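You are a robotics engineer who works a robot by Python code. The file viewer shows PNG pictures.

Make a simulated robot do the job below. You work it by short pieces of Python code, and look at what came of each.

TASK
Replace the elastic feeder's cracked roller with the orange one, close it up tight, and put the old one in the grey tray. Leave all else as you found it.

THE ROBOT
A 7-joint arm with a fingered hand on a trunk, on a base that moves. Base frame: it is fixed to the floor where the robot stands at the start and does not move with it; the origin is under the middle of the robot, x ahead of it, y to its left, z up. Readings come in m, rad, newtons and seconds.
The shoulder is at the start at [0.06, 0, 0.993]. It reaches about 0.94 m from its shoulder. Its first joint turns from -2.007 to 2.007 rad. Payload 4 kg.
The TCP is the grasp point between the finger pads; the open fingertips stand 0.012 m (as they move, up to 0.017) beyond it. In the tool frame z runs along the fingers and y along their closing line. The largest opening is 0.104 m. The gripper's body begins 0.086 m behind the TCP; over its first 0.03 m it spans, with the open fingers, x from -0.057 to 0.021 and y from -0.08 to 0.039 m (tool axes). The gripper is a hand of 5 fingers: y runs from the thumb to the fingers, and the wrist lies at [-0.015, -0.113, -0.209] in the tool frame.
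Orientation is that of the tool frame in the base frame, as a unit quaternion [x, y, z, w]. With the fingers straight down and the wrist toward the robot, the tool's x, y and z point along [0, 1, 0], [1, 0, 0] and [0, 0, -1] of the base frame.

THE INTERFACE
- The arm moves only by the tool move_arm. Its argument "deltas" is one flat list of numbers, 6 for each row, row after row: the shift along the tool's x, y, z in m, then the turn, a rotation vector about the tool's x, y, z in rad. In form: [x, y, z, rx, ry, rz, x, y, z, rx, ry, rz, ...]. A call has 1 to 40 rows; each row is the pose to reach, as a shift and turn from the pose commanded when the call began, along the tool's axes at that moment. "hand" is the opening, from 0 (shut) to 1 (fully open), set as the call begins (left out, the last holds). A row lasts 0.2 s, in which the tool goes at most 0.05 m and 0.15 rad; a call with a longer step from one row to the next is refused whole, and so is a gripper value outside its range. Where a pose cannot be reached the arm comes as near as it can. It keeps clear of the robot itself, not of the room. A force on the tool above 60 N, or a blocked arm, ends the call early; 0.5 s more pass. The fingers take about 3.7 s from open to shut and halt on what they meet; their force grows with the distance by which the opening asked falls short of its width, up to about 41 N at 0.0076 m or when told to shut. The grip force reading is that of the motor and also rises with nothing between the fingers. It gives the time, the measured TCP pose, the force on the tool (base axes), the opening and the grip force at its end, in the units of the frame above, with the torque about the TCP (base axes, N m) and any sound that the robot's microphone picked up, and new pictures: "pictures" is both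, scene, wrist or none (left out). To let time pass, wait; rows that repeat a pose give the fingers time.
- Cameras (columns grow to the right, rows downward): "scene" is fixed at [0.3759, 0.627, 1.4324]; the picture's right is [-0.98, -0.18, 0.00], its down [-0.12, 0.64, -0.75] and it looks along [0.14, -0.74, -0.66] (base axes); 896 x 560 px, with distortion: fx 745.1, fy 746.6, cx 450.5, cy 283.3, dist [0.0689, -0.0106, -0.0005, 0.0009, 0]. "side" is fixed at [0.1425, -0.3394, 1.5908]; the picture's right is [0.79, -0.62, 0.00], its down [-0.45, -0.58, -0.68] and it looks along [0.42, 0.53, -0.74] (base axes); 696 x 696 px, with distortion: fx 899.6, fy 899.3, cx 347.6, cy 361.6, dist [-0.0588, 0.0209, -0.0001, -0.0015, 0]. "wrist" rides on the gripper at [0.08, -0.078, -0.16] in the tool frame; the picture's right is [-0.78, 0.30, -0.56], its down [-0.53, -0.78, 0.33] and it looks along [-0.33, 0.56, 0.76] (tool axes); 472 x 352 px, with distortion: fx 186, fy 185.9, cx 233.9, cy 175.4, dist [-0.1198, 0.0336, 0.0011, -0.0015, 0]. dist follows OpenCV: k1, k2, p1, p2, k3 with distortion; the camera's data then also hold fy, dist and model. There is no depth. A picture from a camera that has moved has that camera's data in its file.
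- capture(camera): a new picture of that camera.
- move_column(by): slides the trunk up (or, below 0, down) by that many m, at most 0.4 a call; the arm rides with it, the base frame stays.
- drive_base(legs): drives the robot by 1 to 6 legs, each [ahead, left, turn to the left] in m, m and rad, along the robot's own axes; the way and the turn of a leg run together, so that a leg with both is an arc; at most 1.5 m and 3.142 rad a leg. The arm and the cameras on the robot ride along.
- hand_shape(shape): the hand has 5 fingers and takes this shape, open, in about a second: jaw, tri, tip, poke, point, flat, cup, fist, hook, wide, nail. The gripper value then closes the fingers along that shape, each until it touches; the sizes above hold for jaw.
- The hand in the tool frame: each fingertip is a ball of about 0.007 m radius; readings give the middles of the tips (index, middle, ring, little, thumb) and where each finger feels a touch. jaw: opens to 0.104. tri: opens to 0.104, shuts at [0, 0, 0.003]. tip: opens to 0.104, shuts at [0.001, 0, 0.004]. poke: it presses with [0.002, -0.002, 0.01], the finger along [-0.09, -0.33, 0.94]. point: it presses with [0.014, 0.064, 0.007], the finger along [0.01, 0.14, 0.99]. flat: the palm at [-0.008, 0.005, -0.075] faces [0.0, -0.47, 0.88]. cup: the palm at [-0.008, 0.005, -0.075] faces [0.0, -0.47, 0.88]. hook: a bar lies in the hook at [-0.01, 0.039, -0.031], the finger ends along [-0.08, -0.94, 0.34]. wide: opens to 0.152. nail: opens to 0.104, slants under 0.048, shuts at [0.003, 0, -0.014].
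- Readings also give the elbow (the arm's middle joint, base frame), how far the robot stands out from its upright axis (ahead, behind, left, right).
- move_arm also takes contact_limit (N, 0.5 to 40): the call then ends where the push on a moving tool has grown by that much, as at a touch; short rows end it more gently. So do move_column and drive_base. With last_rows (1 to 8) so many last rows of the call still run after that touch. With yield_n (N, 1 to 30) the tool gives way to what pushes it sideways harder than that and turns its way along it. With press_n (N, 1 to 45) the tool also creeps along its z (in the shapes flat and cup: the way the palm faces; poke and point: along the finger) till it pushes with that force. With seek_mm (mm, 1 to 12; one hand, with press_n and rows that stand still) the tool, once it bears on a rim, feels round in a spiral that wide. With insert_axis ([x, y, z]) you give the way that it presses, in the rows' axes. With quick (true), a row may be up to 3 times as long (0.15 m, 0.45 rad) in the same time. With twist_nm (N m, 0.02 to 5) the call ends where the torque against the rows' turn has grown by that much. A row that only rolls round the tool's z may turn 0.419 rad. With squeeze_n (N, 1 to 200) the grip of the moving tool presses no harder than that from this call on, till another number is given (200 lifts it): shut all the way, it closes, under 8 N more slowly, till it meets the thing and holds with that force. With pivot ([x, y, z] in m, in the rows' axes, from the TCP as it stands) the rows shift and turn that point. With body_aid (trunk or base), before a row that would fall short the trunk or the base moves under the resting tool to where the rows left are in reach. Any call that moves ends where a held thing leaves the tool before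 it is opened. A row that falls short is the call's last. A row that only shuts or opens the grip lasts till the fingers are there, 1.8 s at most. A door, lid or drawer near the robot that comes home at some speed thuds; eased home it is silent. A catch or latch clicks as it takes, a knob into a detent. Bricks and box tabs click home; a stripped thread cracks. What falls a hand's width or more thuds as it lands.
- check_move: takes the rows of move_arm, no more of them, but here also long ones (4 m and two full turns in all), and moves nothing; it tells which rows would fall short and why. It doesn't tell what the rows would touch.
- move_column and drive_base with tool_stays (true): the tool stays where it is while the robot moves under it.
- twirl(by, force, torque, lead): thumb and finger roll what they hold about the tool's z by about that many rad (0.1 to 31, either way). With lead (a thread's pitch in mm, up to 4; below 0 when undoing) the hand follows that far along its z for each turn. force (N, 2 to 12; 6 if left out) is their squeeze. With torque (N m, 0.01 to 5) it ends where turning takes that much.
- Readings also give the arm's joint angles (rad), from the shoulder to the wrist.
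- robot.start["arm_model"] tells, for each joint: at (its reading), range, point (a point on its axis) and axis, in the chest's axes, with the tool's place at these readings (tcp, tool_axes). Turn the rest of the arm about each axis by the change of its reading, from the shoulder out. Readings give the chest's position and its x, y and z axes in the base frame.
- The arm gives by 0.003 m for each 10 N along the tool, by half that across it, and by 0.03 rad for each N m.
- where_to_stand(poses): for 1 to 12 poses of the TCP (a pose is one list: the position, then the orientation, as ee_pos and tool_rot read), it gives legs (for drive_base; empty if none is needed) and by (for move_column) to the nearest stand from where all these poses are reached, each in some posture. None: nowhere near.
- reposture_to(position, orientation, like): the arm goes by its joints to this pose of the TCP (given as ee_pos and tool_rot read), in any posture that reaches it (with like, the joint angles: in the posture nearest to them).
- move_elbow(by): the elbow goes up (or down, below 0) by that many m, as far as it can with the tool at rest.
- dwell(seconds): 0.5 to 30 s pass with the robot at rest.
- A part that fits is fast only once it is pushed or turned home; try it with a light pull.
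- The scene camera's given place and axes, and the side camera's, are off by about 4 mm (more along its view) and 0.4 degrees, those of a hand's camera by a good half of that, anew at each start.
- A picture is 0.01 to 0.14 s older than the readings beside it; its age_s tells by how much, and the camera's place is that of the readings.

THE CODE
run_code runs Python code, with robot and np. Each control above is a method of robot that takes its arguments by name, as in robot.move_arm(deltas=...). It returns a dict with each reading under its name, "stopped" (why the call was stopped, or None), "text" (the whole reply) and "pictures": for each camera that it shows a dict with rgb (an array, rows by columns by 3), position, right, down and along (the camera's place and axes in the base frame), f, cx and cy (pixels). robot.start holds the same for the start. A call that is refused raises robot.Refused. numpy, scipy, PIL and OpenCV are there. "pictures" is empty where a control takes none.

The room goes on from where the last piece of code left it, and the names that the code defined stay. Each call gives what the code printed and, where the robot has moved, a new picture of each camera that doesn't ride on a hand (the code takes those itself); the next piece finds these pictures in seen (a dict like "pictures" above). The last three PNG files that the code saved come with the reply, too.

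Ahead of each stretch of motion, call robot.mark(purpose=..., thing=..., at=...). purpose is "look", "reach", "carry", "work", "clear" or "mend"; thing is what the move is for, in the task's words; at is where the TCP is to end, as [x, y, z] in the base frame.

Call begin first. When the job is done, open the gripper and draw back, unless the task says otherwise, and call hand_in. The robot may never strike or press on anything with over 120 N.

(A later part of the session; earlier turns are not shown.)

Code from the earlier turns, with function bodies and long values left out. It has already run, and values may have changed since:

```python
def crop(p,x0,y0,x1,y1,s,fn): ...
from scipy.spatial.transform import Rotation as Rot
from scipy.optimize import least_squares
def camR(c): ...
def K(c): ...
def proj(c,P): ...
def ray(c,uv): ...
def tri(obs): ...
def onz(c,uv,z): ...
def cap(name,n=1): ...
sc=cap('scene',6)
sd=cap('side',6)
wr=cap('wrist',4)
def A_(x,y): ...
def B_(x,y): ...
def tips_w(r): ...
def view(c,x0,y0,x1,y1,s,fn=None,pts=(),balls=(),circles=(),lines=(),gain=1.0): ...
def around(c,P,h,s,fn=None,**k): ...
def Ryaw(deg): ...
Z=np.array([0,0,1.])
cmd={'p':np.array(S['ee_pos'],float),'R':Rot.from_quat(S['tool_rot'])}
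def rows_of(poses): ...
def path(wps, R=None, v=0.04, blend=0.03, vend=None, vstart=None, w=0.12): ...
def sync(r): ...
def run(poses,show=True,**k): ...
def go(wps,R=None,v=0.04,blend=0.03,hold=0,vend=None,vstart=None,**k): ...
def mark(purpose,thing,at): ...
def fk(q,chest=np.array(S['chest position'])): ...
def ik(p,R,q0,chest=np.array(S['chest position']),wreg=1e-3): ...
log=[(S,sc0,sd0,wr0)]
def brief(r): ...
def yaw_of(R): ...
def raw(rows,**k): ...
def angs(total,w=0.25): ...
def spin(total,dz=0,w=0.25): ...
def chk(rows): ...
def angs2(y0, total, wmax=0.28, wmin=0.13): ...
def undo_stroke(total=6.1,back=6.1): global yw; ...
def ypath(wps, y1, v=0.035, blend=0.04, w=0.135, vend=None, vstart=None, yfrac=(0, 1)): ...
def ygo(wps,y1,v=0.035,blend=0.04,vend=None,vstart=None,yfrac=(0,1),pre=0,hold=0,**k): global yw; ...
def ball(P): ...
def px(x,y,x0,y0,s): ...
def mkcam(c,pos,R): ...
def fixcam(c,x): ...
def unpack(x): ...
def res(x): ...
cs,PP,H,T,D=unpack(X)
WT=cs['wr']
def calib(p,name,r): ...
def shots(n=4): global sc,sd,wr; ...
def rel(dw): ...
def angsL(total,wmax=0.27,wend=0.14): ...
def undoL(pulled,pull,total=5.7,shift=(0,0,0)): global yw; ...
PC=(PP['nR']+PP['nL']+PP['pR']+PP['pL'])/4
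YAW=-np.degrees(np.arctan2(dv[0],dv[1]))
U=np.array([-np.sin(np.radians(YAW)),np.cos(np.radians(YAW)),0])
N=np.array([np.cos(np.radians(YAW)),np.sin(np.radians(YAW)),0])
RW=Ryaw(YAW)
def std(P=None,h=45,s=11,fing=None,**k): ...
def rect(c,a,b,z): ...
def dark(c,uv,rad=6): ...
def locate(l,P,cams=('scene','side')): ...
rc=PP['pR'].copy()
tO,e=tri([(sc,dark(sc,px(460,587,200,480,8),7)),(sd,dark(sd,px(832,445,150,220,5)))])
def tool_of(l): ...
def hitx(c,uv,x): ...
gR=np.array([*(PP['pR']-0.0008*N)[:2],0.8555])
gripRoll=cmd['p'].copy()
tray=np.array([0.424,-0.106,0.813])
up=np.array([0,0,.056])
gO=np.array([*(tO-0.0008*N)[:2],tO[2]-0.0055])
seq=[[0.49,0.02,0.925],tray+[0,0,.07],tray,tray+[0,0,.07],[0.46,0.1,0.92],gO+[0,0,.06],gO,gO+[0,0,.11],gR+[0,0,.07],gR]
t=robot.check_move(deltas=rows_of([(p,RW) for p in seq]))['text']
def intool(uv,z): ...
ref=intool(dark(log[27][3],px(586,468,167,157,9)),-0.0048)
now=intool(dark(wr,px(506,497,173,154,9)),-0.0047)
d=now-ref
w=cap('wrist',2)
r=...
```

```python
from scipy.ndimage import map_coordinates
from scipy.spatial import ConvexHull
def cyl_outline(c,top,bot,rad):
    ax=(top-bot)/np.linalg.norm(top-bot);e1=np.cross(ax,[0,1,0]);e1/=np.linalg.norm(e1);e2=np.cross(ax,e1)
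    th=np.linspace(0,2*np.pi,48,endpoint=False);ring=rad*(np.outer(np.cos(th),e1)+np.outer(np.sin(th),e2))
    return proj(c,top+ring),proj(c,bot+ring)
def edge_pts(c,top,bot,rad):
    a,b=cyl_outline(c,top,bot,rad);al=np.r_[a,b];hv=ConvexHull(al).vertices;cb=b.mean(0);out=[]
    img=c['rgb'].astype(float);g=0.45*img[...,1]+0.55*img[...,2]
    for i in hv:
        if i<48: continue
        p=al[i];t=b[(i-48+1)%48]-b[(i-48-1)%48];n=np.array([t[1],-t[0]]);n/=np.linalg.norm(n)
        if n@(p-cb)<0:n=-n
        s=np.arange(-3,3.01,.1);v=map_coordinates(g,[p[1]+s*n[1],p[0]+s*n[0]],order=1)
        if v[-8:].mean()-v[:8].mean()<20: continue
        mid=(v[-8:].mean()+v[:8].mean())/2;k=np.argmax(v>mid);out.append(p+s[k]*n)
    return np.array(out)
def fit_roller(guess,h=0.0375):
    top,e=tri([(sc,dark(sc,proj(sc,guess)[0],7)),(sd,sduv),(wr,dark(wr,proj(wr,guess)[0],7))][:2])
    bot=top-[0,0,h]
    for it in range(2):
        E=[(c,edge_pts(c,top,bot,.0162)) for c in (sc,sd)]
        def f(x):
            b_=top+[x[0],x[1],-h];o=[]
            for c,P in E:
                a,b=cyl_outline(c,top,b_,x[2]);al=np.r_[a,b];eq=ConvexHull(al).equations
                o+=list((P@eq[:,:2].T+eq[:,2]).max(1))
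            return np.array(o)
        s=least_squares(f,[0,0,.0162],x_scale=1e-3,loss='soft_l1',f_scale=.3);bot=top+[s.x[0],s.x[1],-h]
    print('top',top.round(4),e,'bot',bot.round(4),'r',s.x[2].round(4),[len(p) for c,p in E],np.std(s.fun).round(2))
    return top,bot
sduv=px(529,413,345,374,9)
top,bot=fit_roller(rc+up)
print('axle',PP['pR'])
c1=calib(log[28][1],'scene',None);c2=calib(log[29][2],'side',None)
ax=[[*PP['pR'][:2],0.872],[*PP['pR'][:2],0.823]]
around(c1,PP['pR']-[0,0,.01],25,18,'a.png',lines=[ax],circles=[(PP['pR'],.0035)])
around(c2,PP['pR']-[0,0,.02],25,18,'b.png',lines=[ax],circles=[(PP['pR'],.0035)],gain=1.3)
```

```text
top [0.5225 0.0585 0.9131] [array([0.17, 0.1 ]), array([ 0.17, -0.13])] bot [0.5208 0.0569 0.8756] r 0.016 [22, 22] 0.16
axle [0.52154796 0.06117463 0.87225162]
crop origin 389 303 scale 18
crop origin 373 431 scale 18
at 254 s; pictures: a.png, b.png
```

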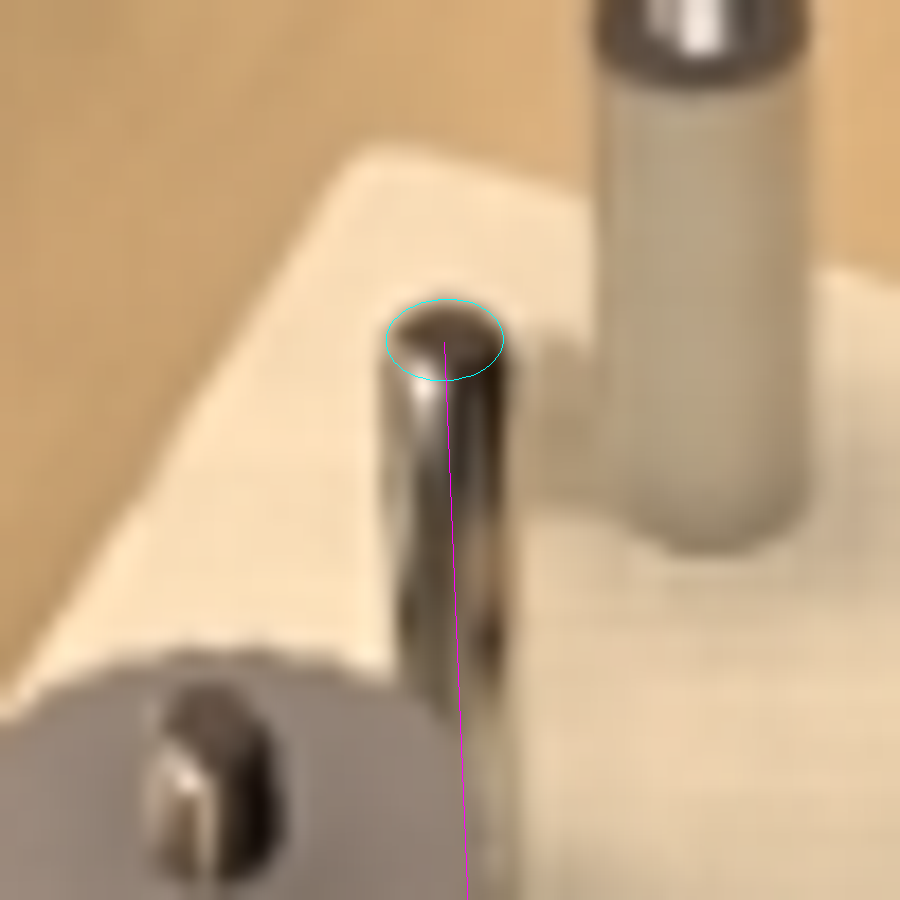

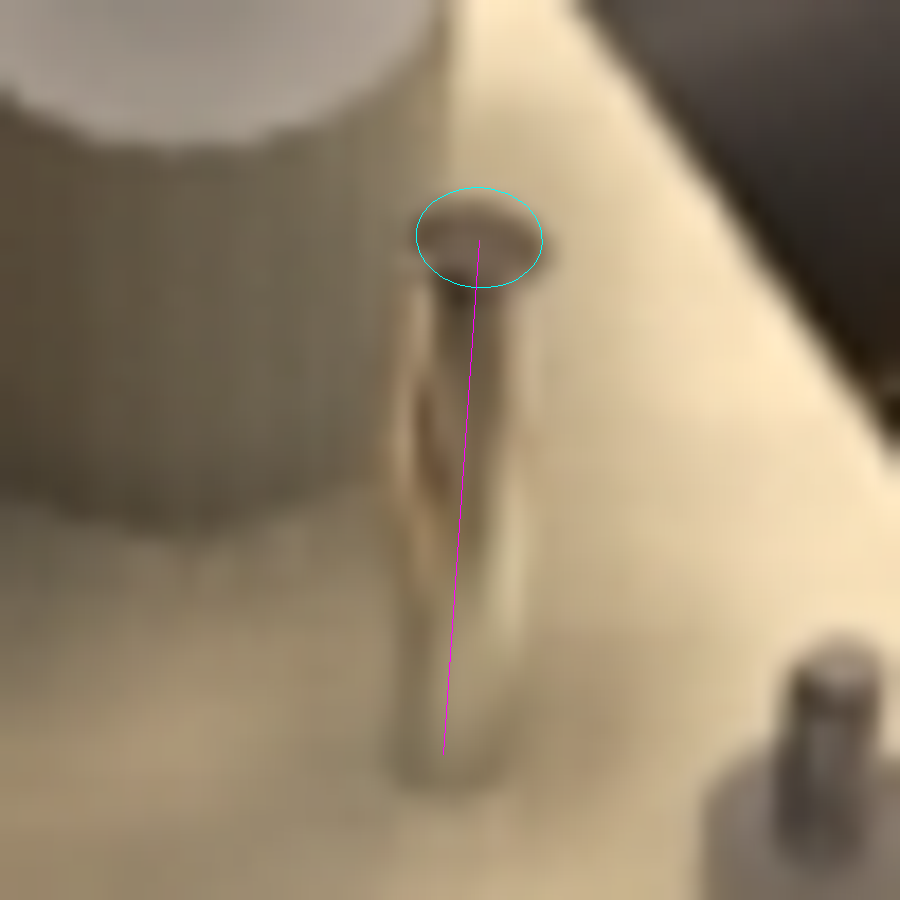

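```python
def level_to(top,bot,target,n=3,frac=1.0):
    a=(top-bot)/np.linalg.norm(top-bot);dR=Rot.from_rotvec(np.cross(a,Z)*frac)
    off=bot-wr['tcp'];dp=(target-dR.apply(off))-wr['tcp']
    rv=(cmd['R'].inv()*dR*cmd['R']).as_rotvec();dt=cmd['R'].inv().apply(dp)
    return raw([list(dt*k/n)+list(rv*k/n) for k in range(1,n+1)])
level_to(top,bot,np.array([0.5215,0.0611,0.8752]))
g=np.array([0.5215,0.0611,0.9127])
std(P=rc+[0,0,.035],h=55,s=9,circles=[(g,.016),(g-[0,0,.0375],.016)],pts=[g])
```

```text
t: 255.5 | ee_pos: [0.5219, 0.0641, 0.9105] | tool_rot: [0.77, 0.637, 0.031, -0.006] | force: [-0.4, -0.3, -0.5] | ft_torque: [0.01, -0.02, 0.03] | finger_gap: 0.0257 | grip_force: 7.3 | shape: tri | touch: [[0.0069, 0.014, 0.0039], [-0.0085, 0.0154, 0.0034], -, -, [-0.0014, -0.0157, 0.0025]] | joint angles: [0.829, 0.443, 1.197, 2.051, 1.812, -0.616, -1.703] | joints allow a turn about the tool's z of: [5.585, -0.873]
log idx 31 tcp est [0.5218 0.064  0.9106] cmd [0.5206 0.0656 0.9102] yaw -10.5
crop origin 358 250 scale 9
crop origin 345 374 scale 9
crop origin 170 159 scale 9
at 255 s; pictures: scene, side, a.png, b.png, c.png
```

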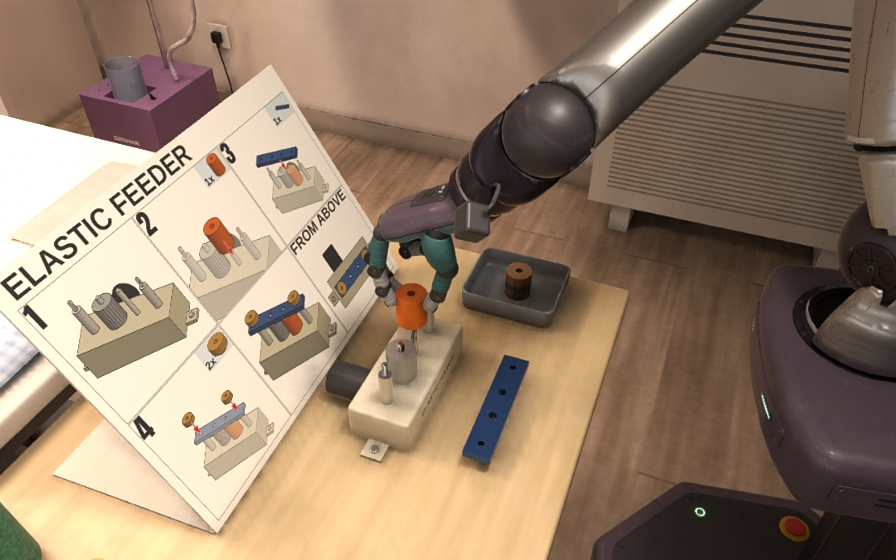

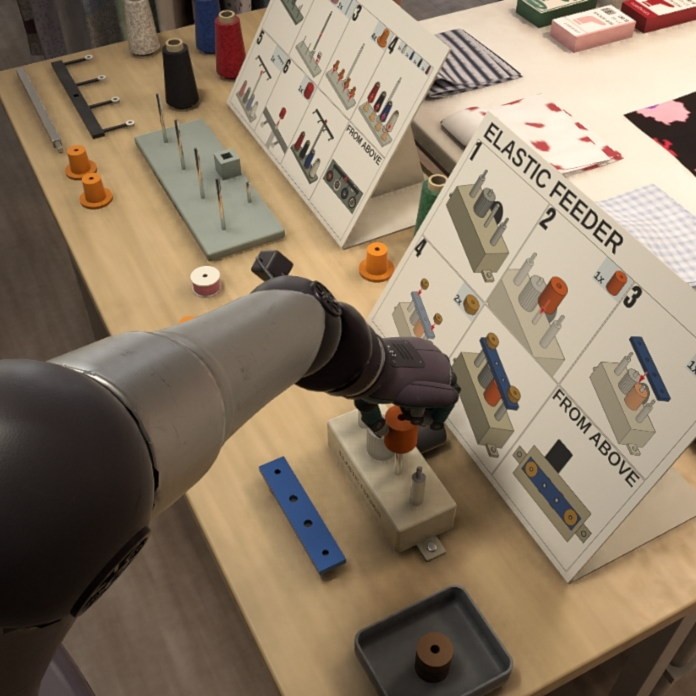

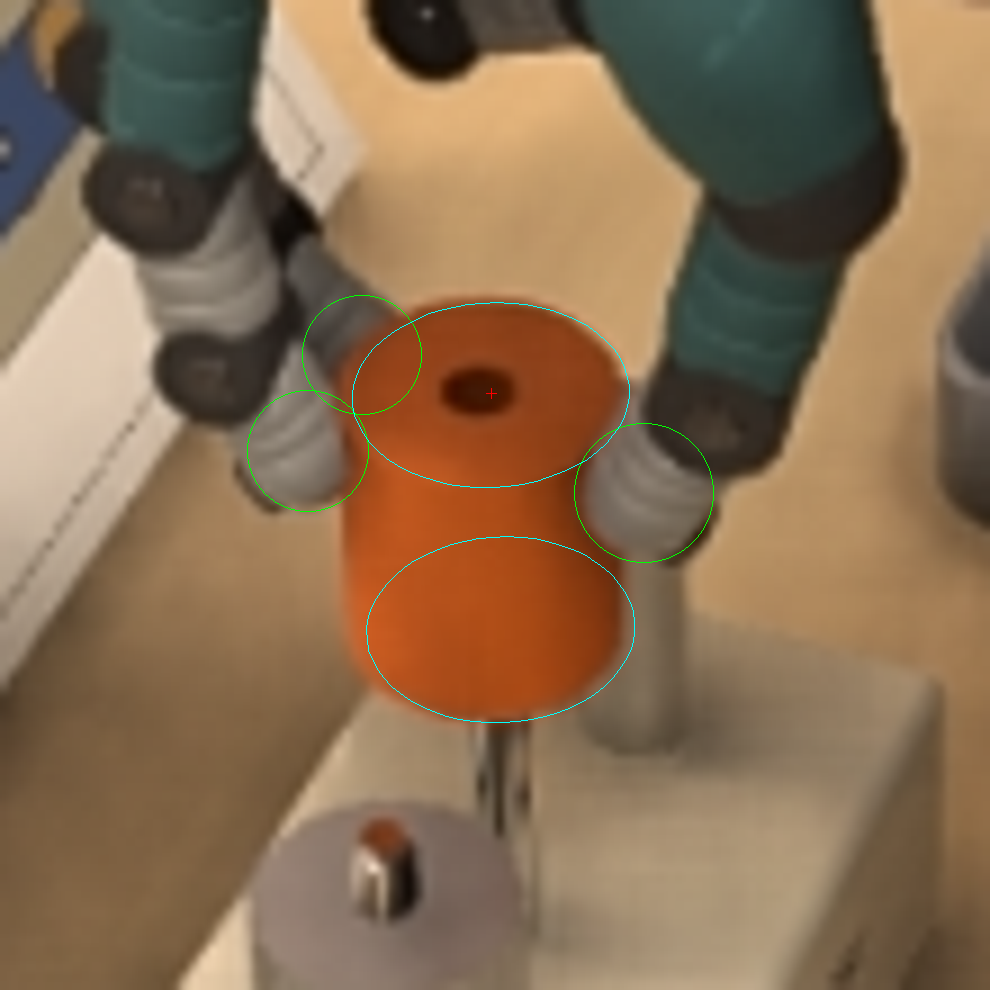

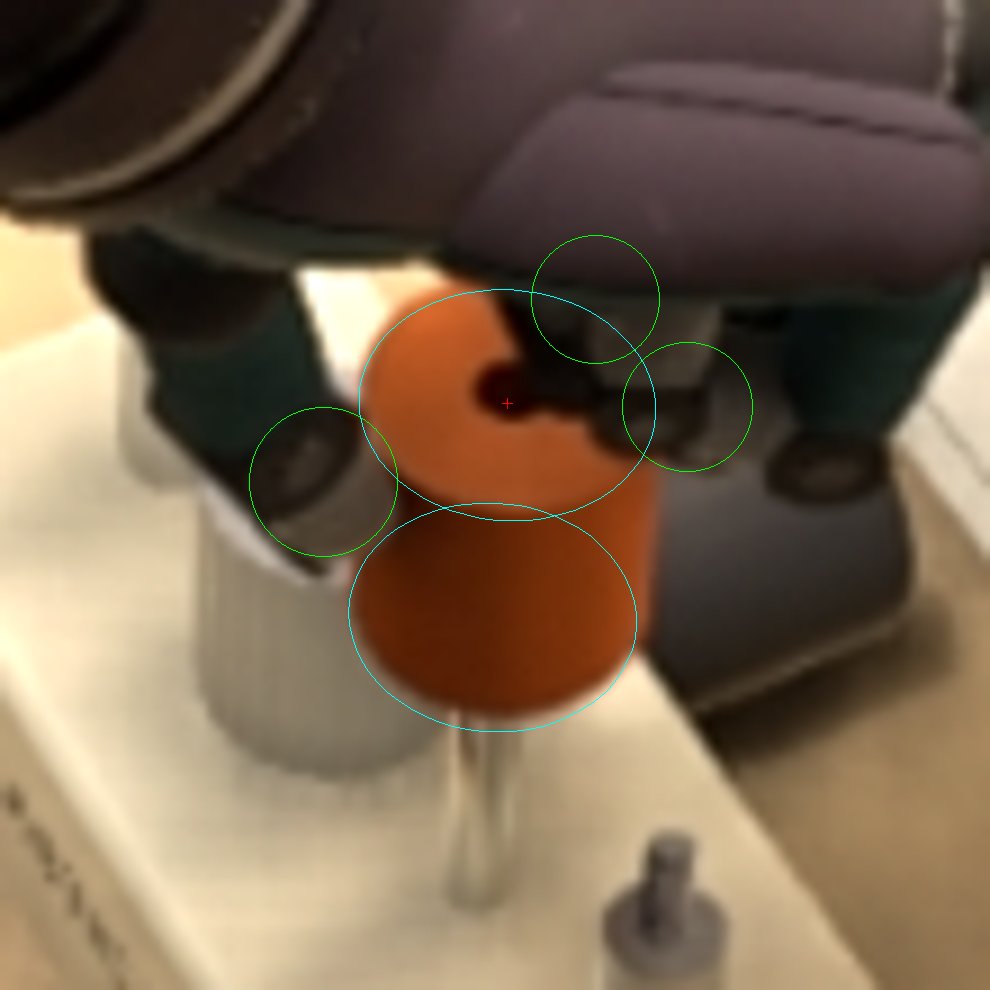

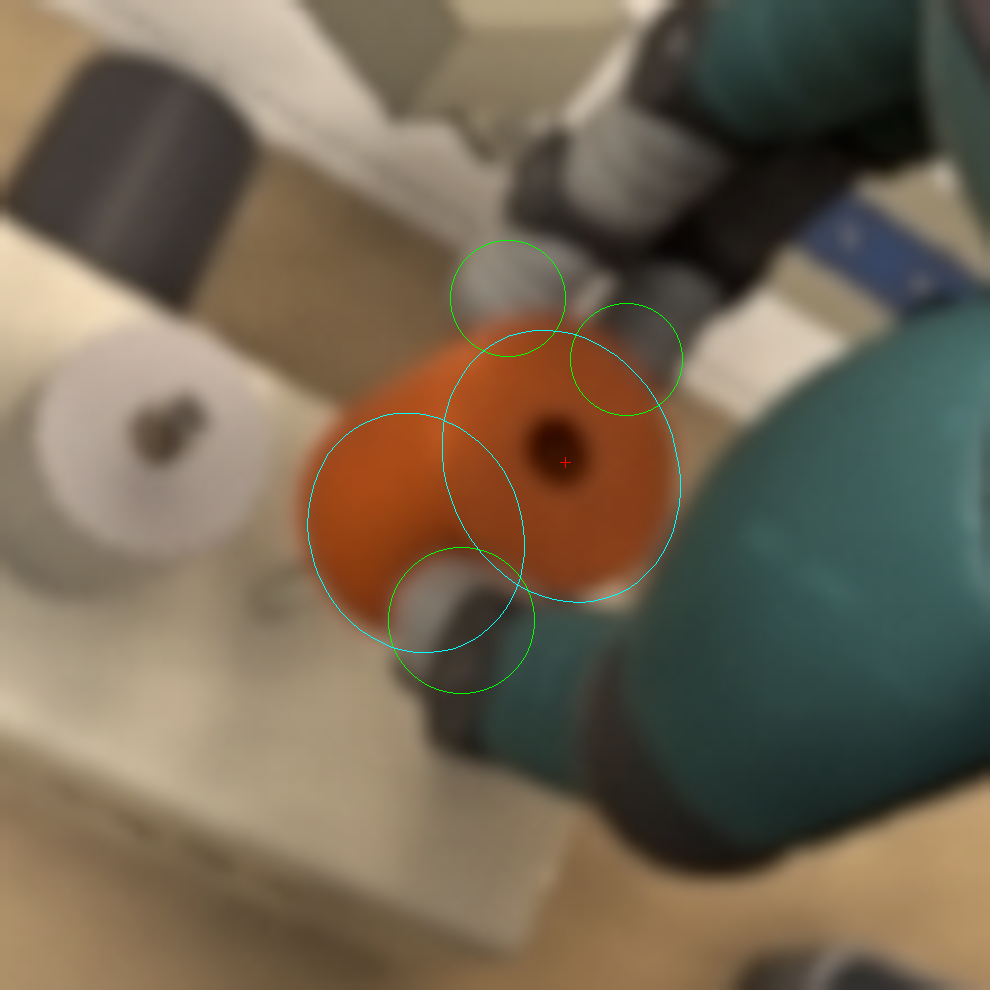

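```python
sduv=px(511,391,345,374,9)
top,bot=fit_roller(g)
d=np.array([0.5215,0.0611,0.8740])-bot
raw([rel(d*.5),rel(d)])
g=np.array([0.5215,0.0611,0.9115])
std(P=rc+[0,0,.035],h=55,s=9,circles=[(g,.016),(g-[0,0,.0375],.016)],pts=[g])
t2,e=tri([(sc,dark(sc,proj(sc,g)[0],7)),(sd,proj(sd,top+d)[0])]);print(t2,e)
```

```text
top [0.5228 0.0619 0.9133] [array([0.18, 0.11]), array([ 0.18, -0.13])] bot [0.5227 0.062  0.8758] r 0.016 [24, 22] 0.3
t: 256.2 | ee_pos: [0.5201, 0.0615, 0.9103] | tool_rot: [0.77, 0.637, 0.031, -0.006] | force: [0.6, 0.8, -0.8] | ft_torque: [0.0, 0.01, 0.0] | finger_gap: 0.0257 | grip_force: 7.4 | shape: tri | touch: [[0.007, 0.0141, 0.0051], [-0.0074, 0.0147, 0.0036], -, -, [-0.0019, -0.0151, 0.003]] | joint angles: [0.836, 0.44, 1.199, 2.058, 1.808, -0.609, -1.702] | joints allow a turn about the tool's z of: [5.585, -0.873]
log idx 32 tcp est [0.5205 0.061  0.9103] cmd [0.5194 0.0647 0.9084] yaw -10.5
crop origin 358 250 scale 9
crop origin 345 374 scale 9
crop origin 167 157 scale 9
[0.52163232 0.06061693 0.91221443] [array([0.28, 0.17]), array([ 0.28, -0.21])]
at 256 s; pictures: scene, side, a.png, b.png, c.png
```

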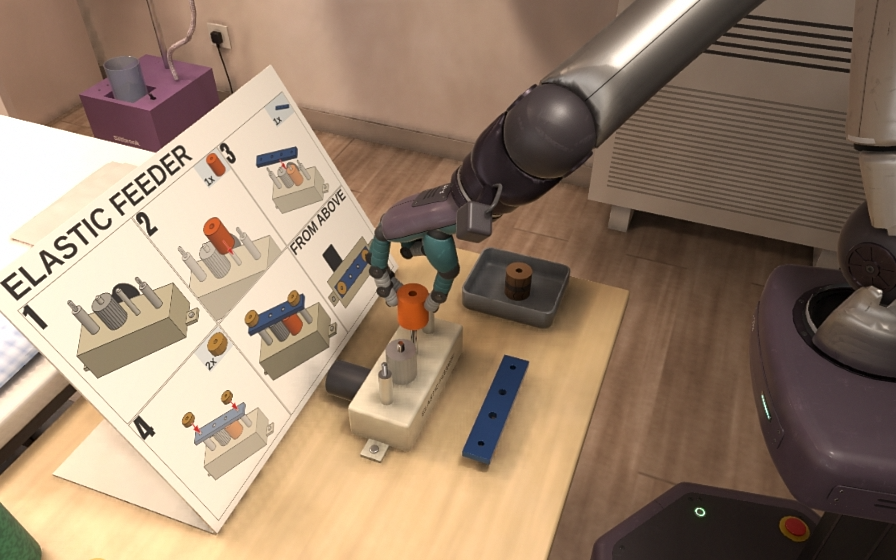

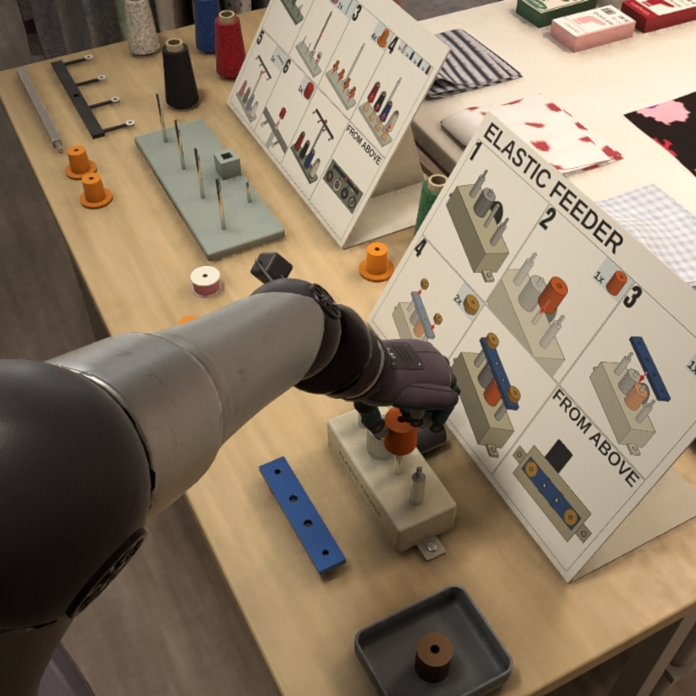

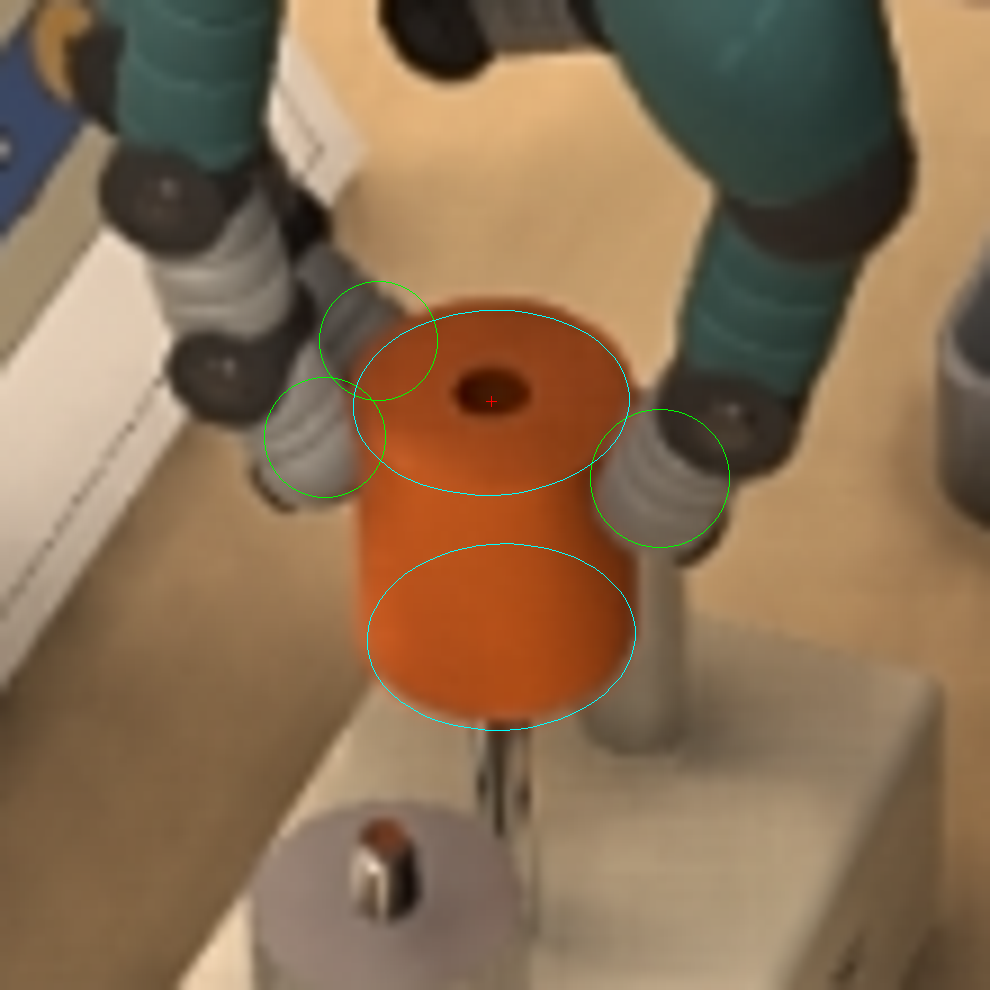

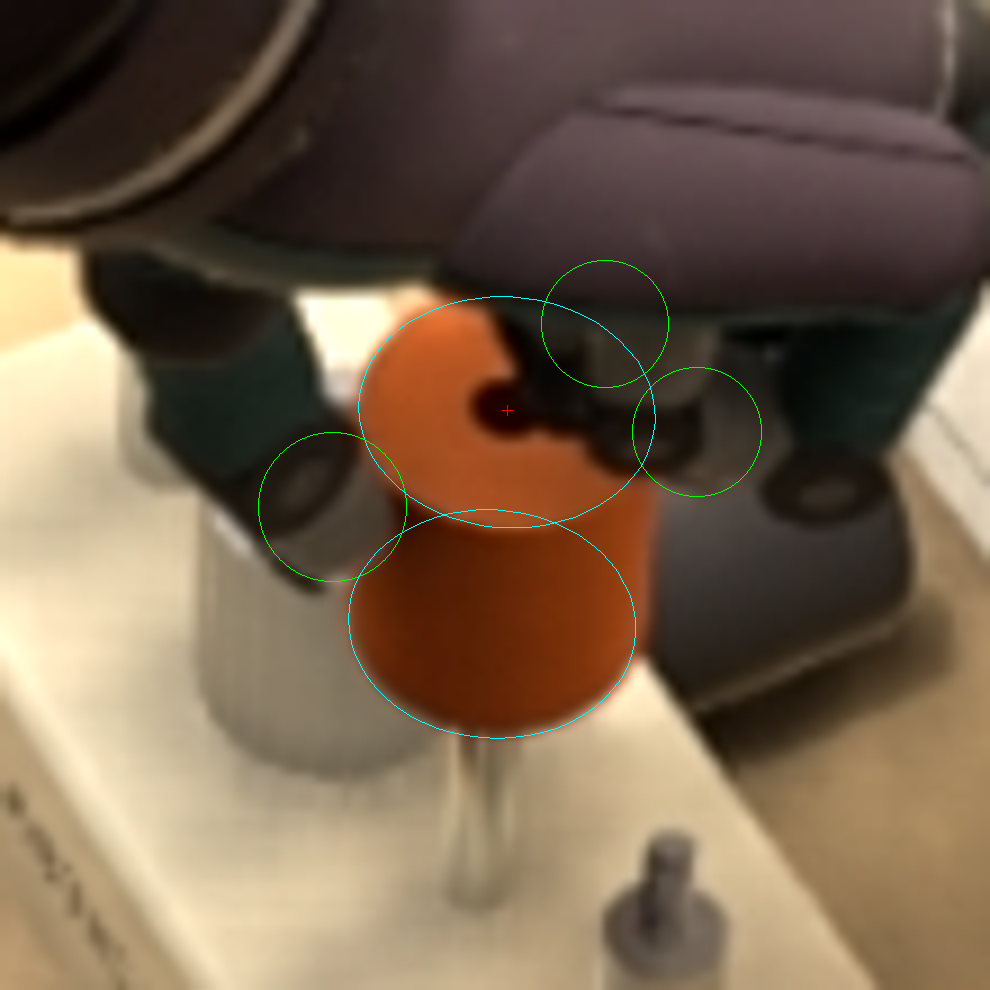

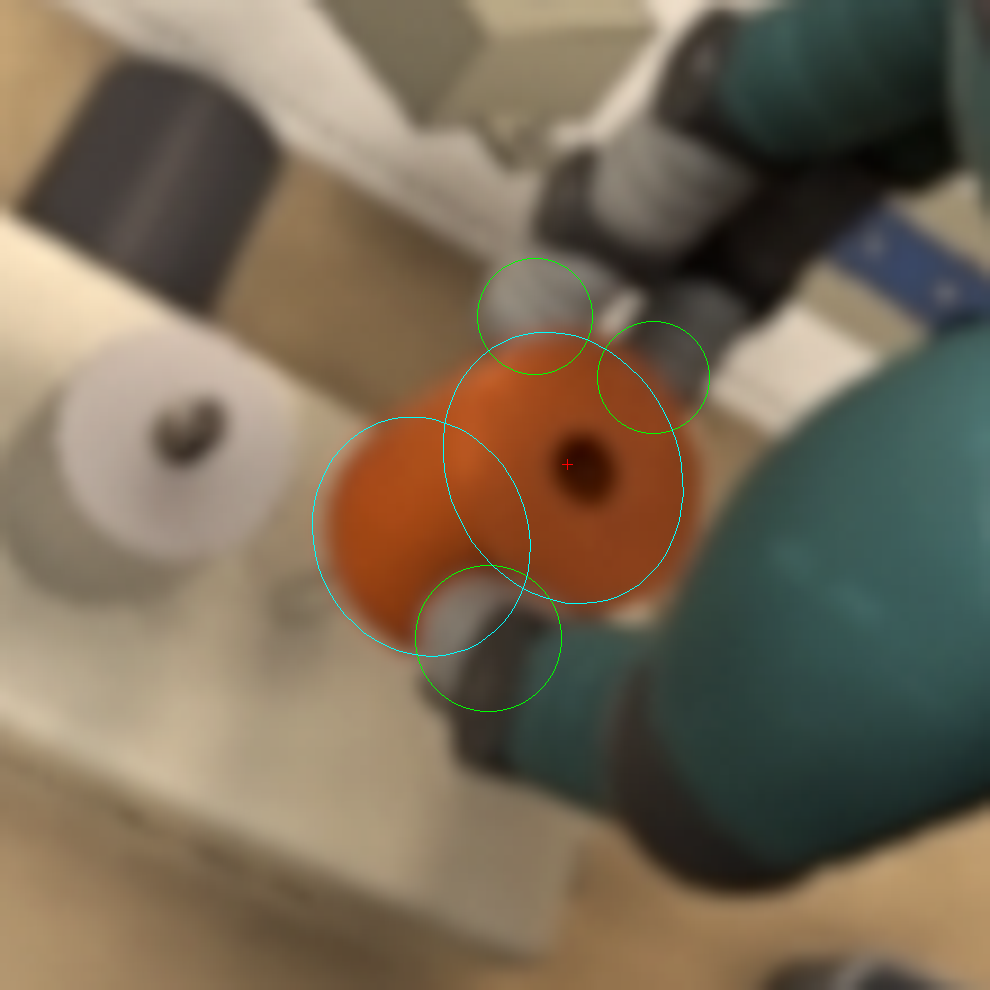

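```python
mark('work','orange roller',[0.521,0.062,0.858])
zs=np.cumsum([0.0012]*6+[0.002,0.003]+[0.004]*8+[0.003,0.002,0.0015,0.0012,0.001,0.001,0.001]);print(zs[-1])
r=raw([rel([0,0.0004,-z]) for z in zs],contact_limit=3.0)
std(P=rc,h=55,s=9,circles=[(rc,.016),(rc-[0,0,.0375],.016)])
```

```text
0.05490000000000001
t: 261.2 | ee_pos: [0.5203, 0.0627, 0.8593] | tool_rot: [0.77, 0.638, 0.03, -0.006] | force: [0.4, -0.8, 1.1] | ft_torque: [-0.01, 0.05, 0.03] | finger_gap: 0.0242 | grip_force: 7.0 | shape: tri | touch: [[0.0072, 0.0143, 0.0044], [-0.0079, 0.0149, 0.0034], -, -, [-0.0024, -0.0156, 0.0027]] | joint angles: [0.707, 0.55, 1.059, 2.1, 1.524, -0.609, -1.447] | joints allow a turn about the tool's z of: [5.585, -0.524] | stopped in row 22: the force on the tool changed by as much as was asked; the commanded pose now lies on the row's line, as far along as the tool got
log idx 33 tcp est [0.5201 0.0631 0.859 ] cmd [0.5203 0.0627 0.8593] yaw -10.5
crop origin 359 274 scale 9
crop origin 344 395 scale 9
crop origin 177 153 scale 9
at 261 s; pictures: scene, side, a.png, b.png, c.png
```

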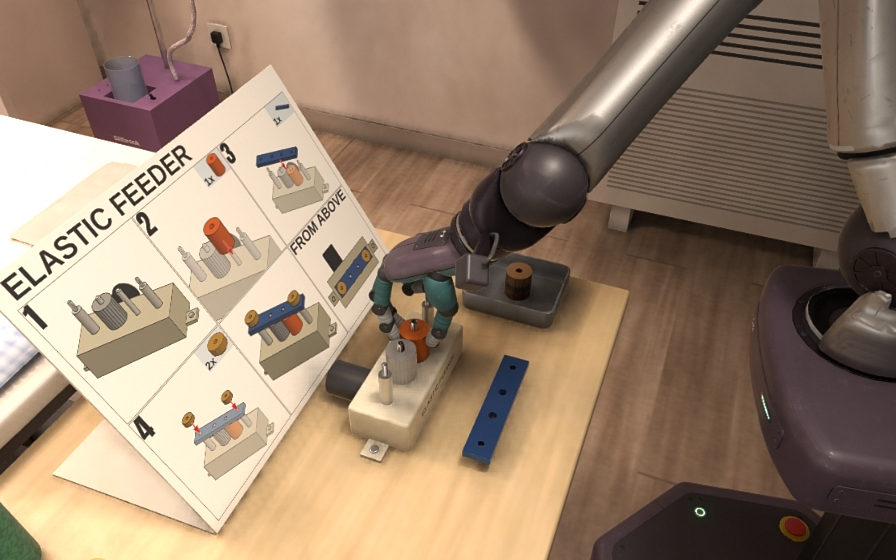

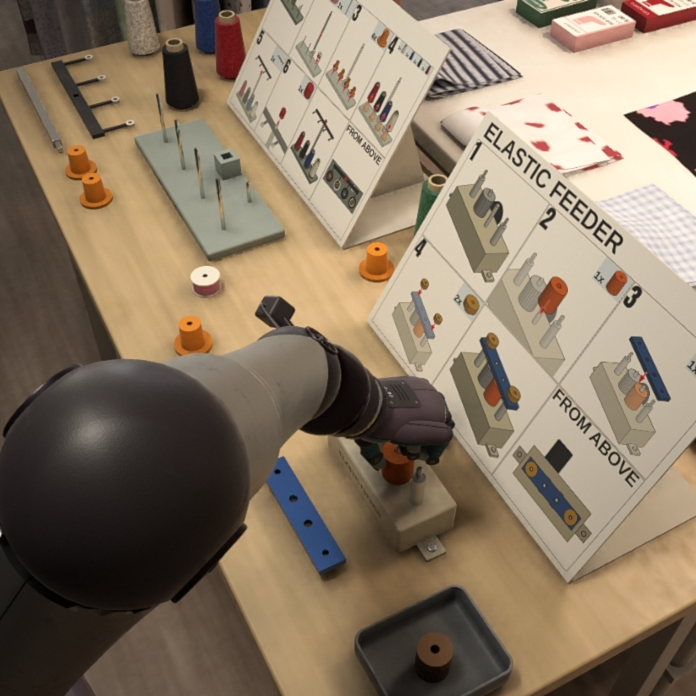

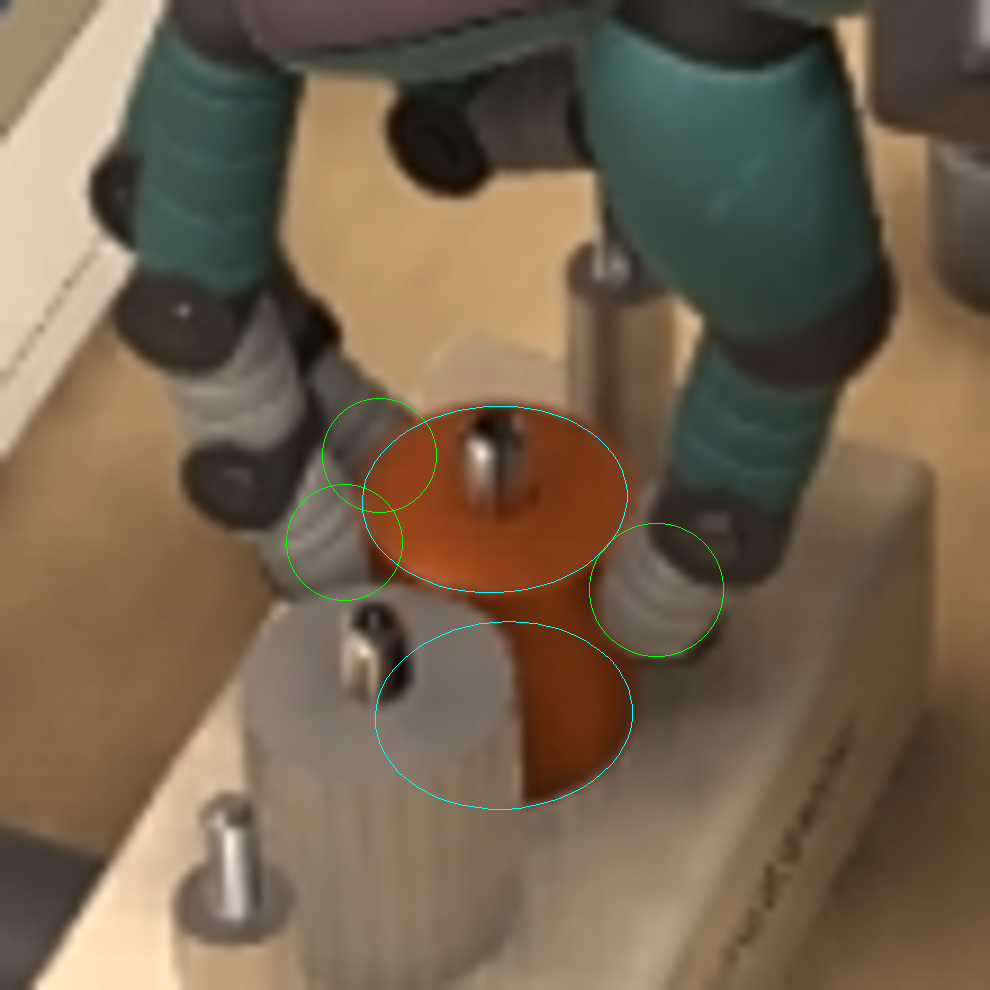

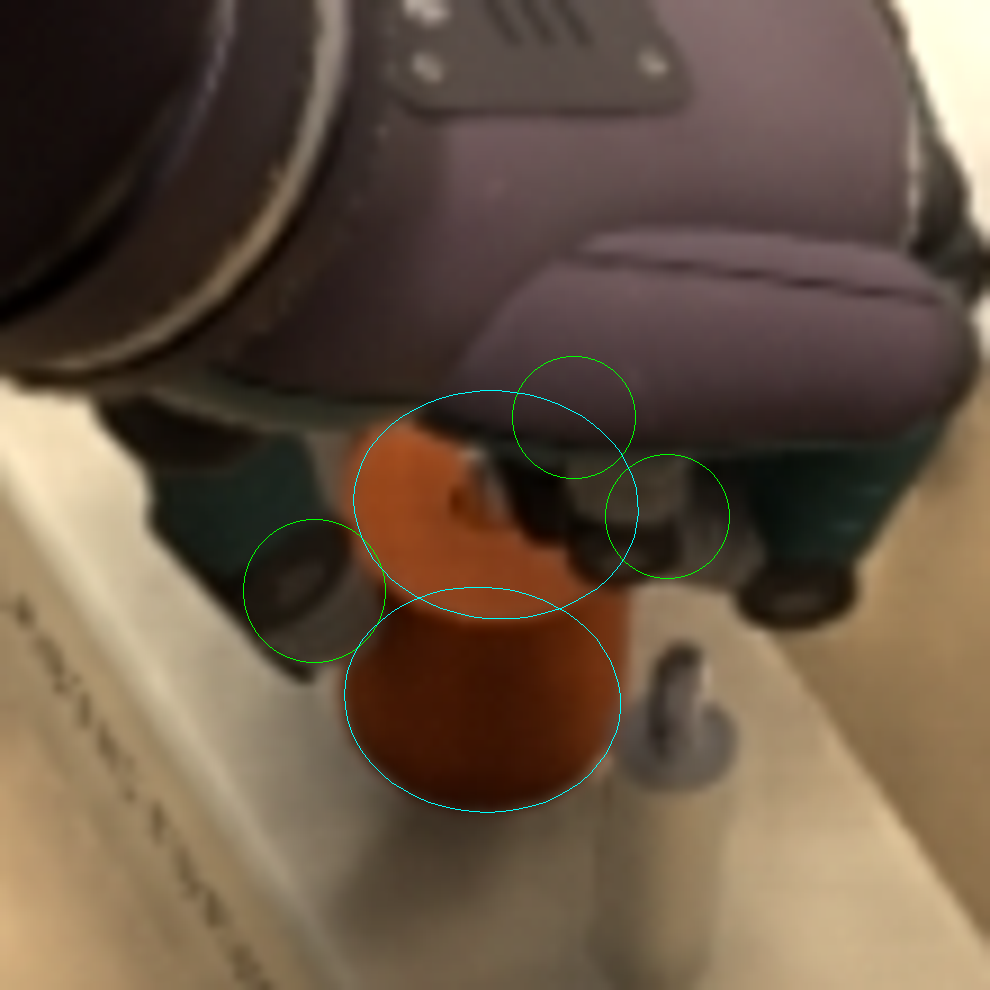

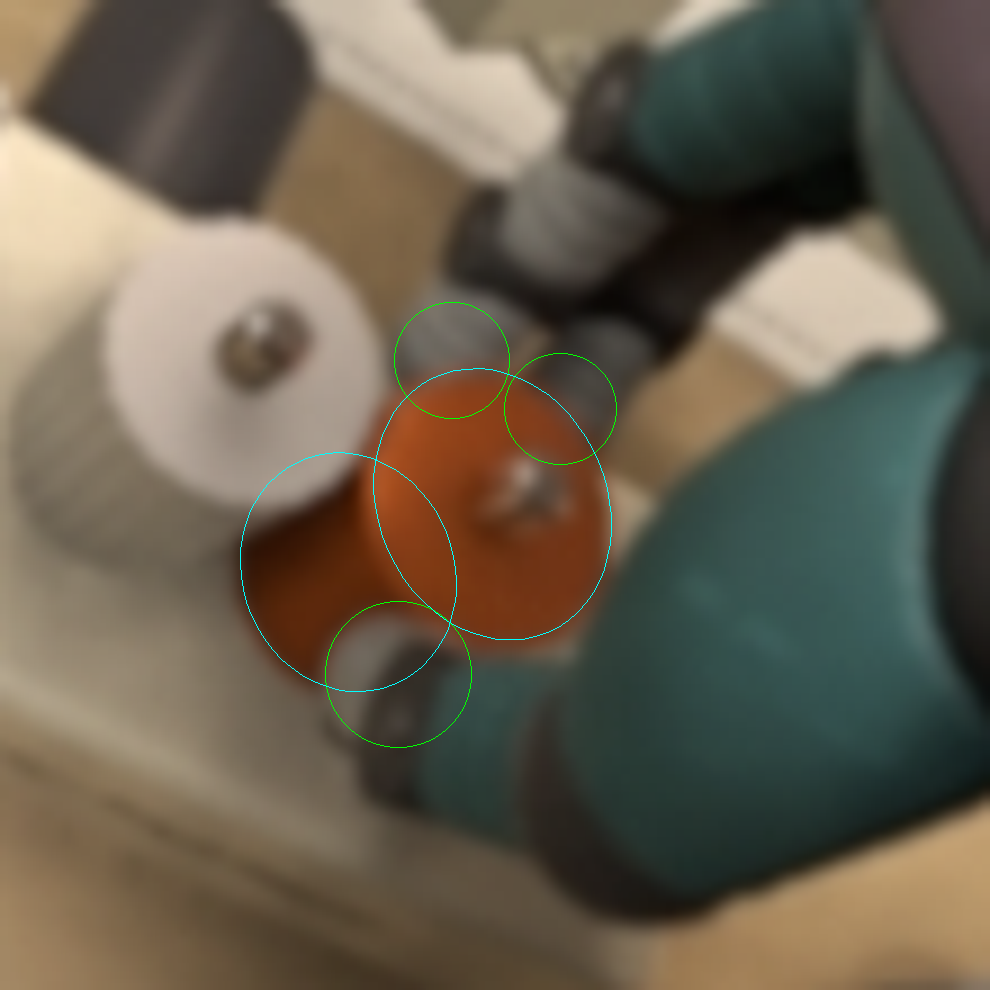

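```python
HS=np.array([-0.0561,-0.0171,0.0171,0.0561])
hp=[]
for s_ in HS:
    P,e=locate(30,np.array([0.4232,0.0972,0.8025])+s_*U);hp.append(P);print(P.round(4),e)
hp=np.array(hp);pc=(hp[0]+hp[3])/2;d=hp[3]-hp[0];pyaw=-np.degrees(np.arctan2(d[0],d[1]));print(pc,pyaw,np.linalg.norm(d))
assert abs(pyaw-YAW)<3 and abs(pc[2]-0.8025)<0.002
mark('clear','orange roller',cmd['p'])
raw([[0]*6],hand=0.44)
gP=np.array([pc[0]+0.001,pc[1],0.8024])
mark('reach','blue top plate of the feeder',gP)
r=ygo([cmd['p']+[0,0,0.05],[*gP[:2],0.905],gP],np.radians(pyaw),v=0.024,blend=0.04,vend=0.003)
std(P=pc,h=80,s=6,lines=[rect(pc,.0715,.014,.8025)],pts=list(hp))
around(sc,PC-[0,0,.02],60,8,'b.png',circles=[(rc,.016)])
```

```text
[0.4125 0.0421 0.8024] [array([0.3 , 0.15]), array([ 0.33, -0.19])]
[0.4192 0.081  0.8028] [array([-0.1 , -0.05]), array([-0.1 ,  0.06])]
[0.425  0.1145 0.803 ] [array([0.29, 0.14]), array([ 0.29, -0.16])]
[0.4315 0.1525 0.8025] [array([0.23, 0.11]), array([ 0.21, -0.12])]
[0.42198564 0.09729361 0.80242813] -9.73498405117522 0.11209071624237055
t: 262.8 | ee_pos: [0.5202, 0.0628, 0.8593] | tool_rot: [0.77, 0.637, 0.031, -0.004] | force: [0.8, 0.2, -0.2] | mean force: [-0.02, -0.25, 0.37] | ft_torque: [0.01, 0.01, -0.01] | finger_gap: 0.0448 | grip_force: 0.0 | shape: tri | joint angles: [0.707, 0.548, 1.058, 2.101, 1.52, -0.609, -1.443] | joints allow a turn about the tool's z of: [5.585, -0.524]
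12 rows; every row is in reach
t: 265.7 | ee_pos: [0.4254, 0.0974, 0.8029] | tool_rot: [0.765, 0.644, 0.003, 0.004] | force: [-0.4, -0.5, 0.8] | ft_torque: [-0.03, -0.01, 0.02] | finger_gap: 0.0448 | grip_force: 0.1 | shape: tri | joint angles: [0.51, 0.557, 1.011, 2.358, 1.274, -0.763, -1.002] | joints allow a turn about the tool's z of: [5.585, -4.538]
log idx 34 tcp est [0.4256 0.0979 0.8027] cmd [0.423  0.0973 0.8024] yaw -9.7
crop origin 417 323 scale 6
crop origin 220 430 scale 6
crop origin 149 133 scale 6
crop origin 348 285 scale 8
at 266 s; pictures: scene, side, a.png, c.png, b.png
```

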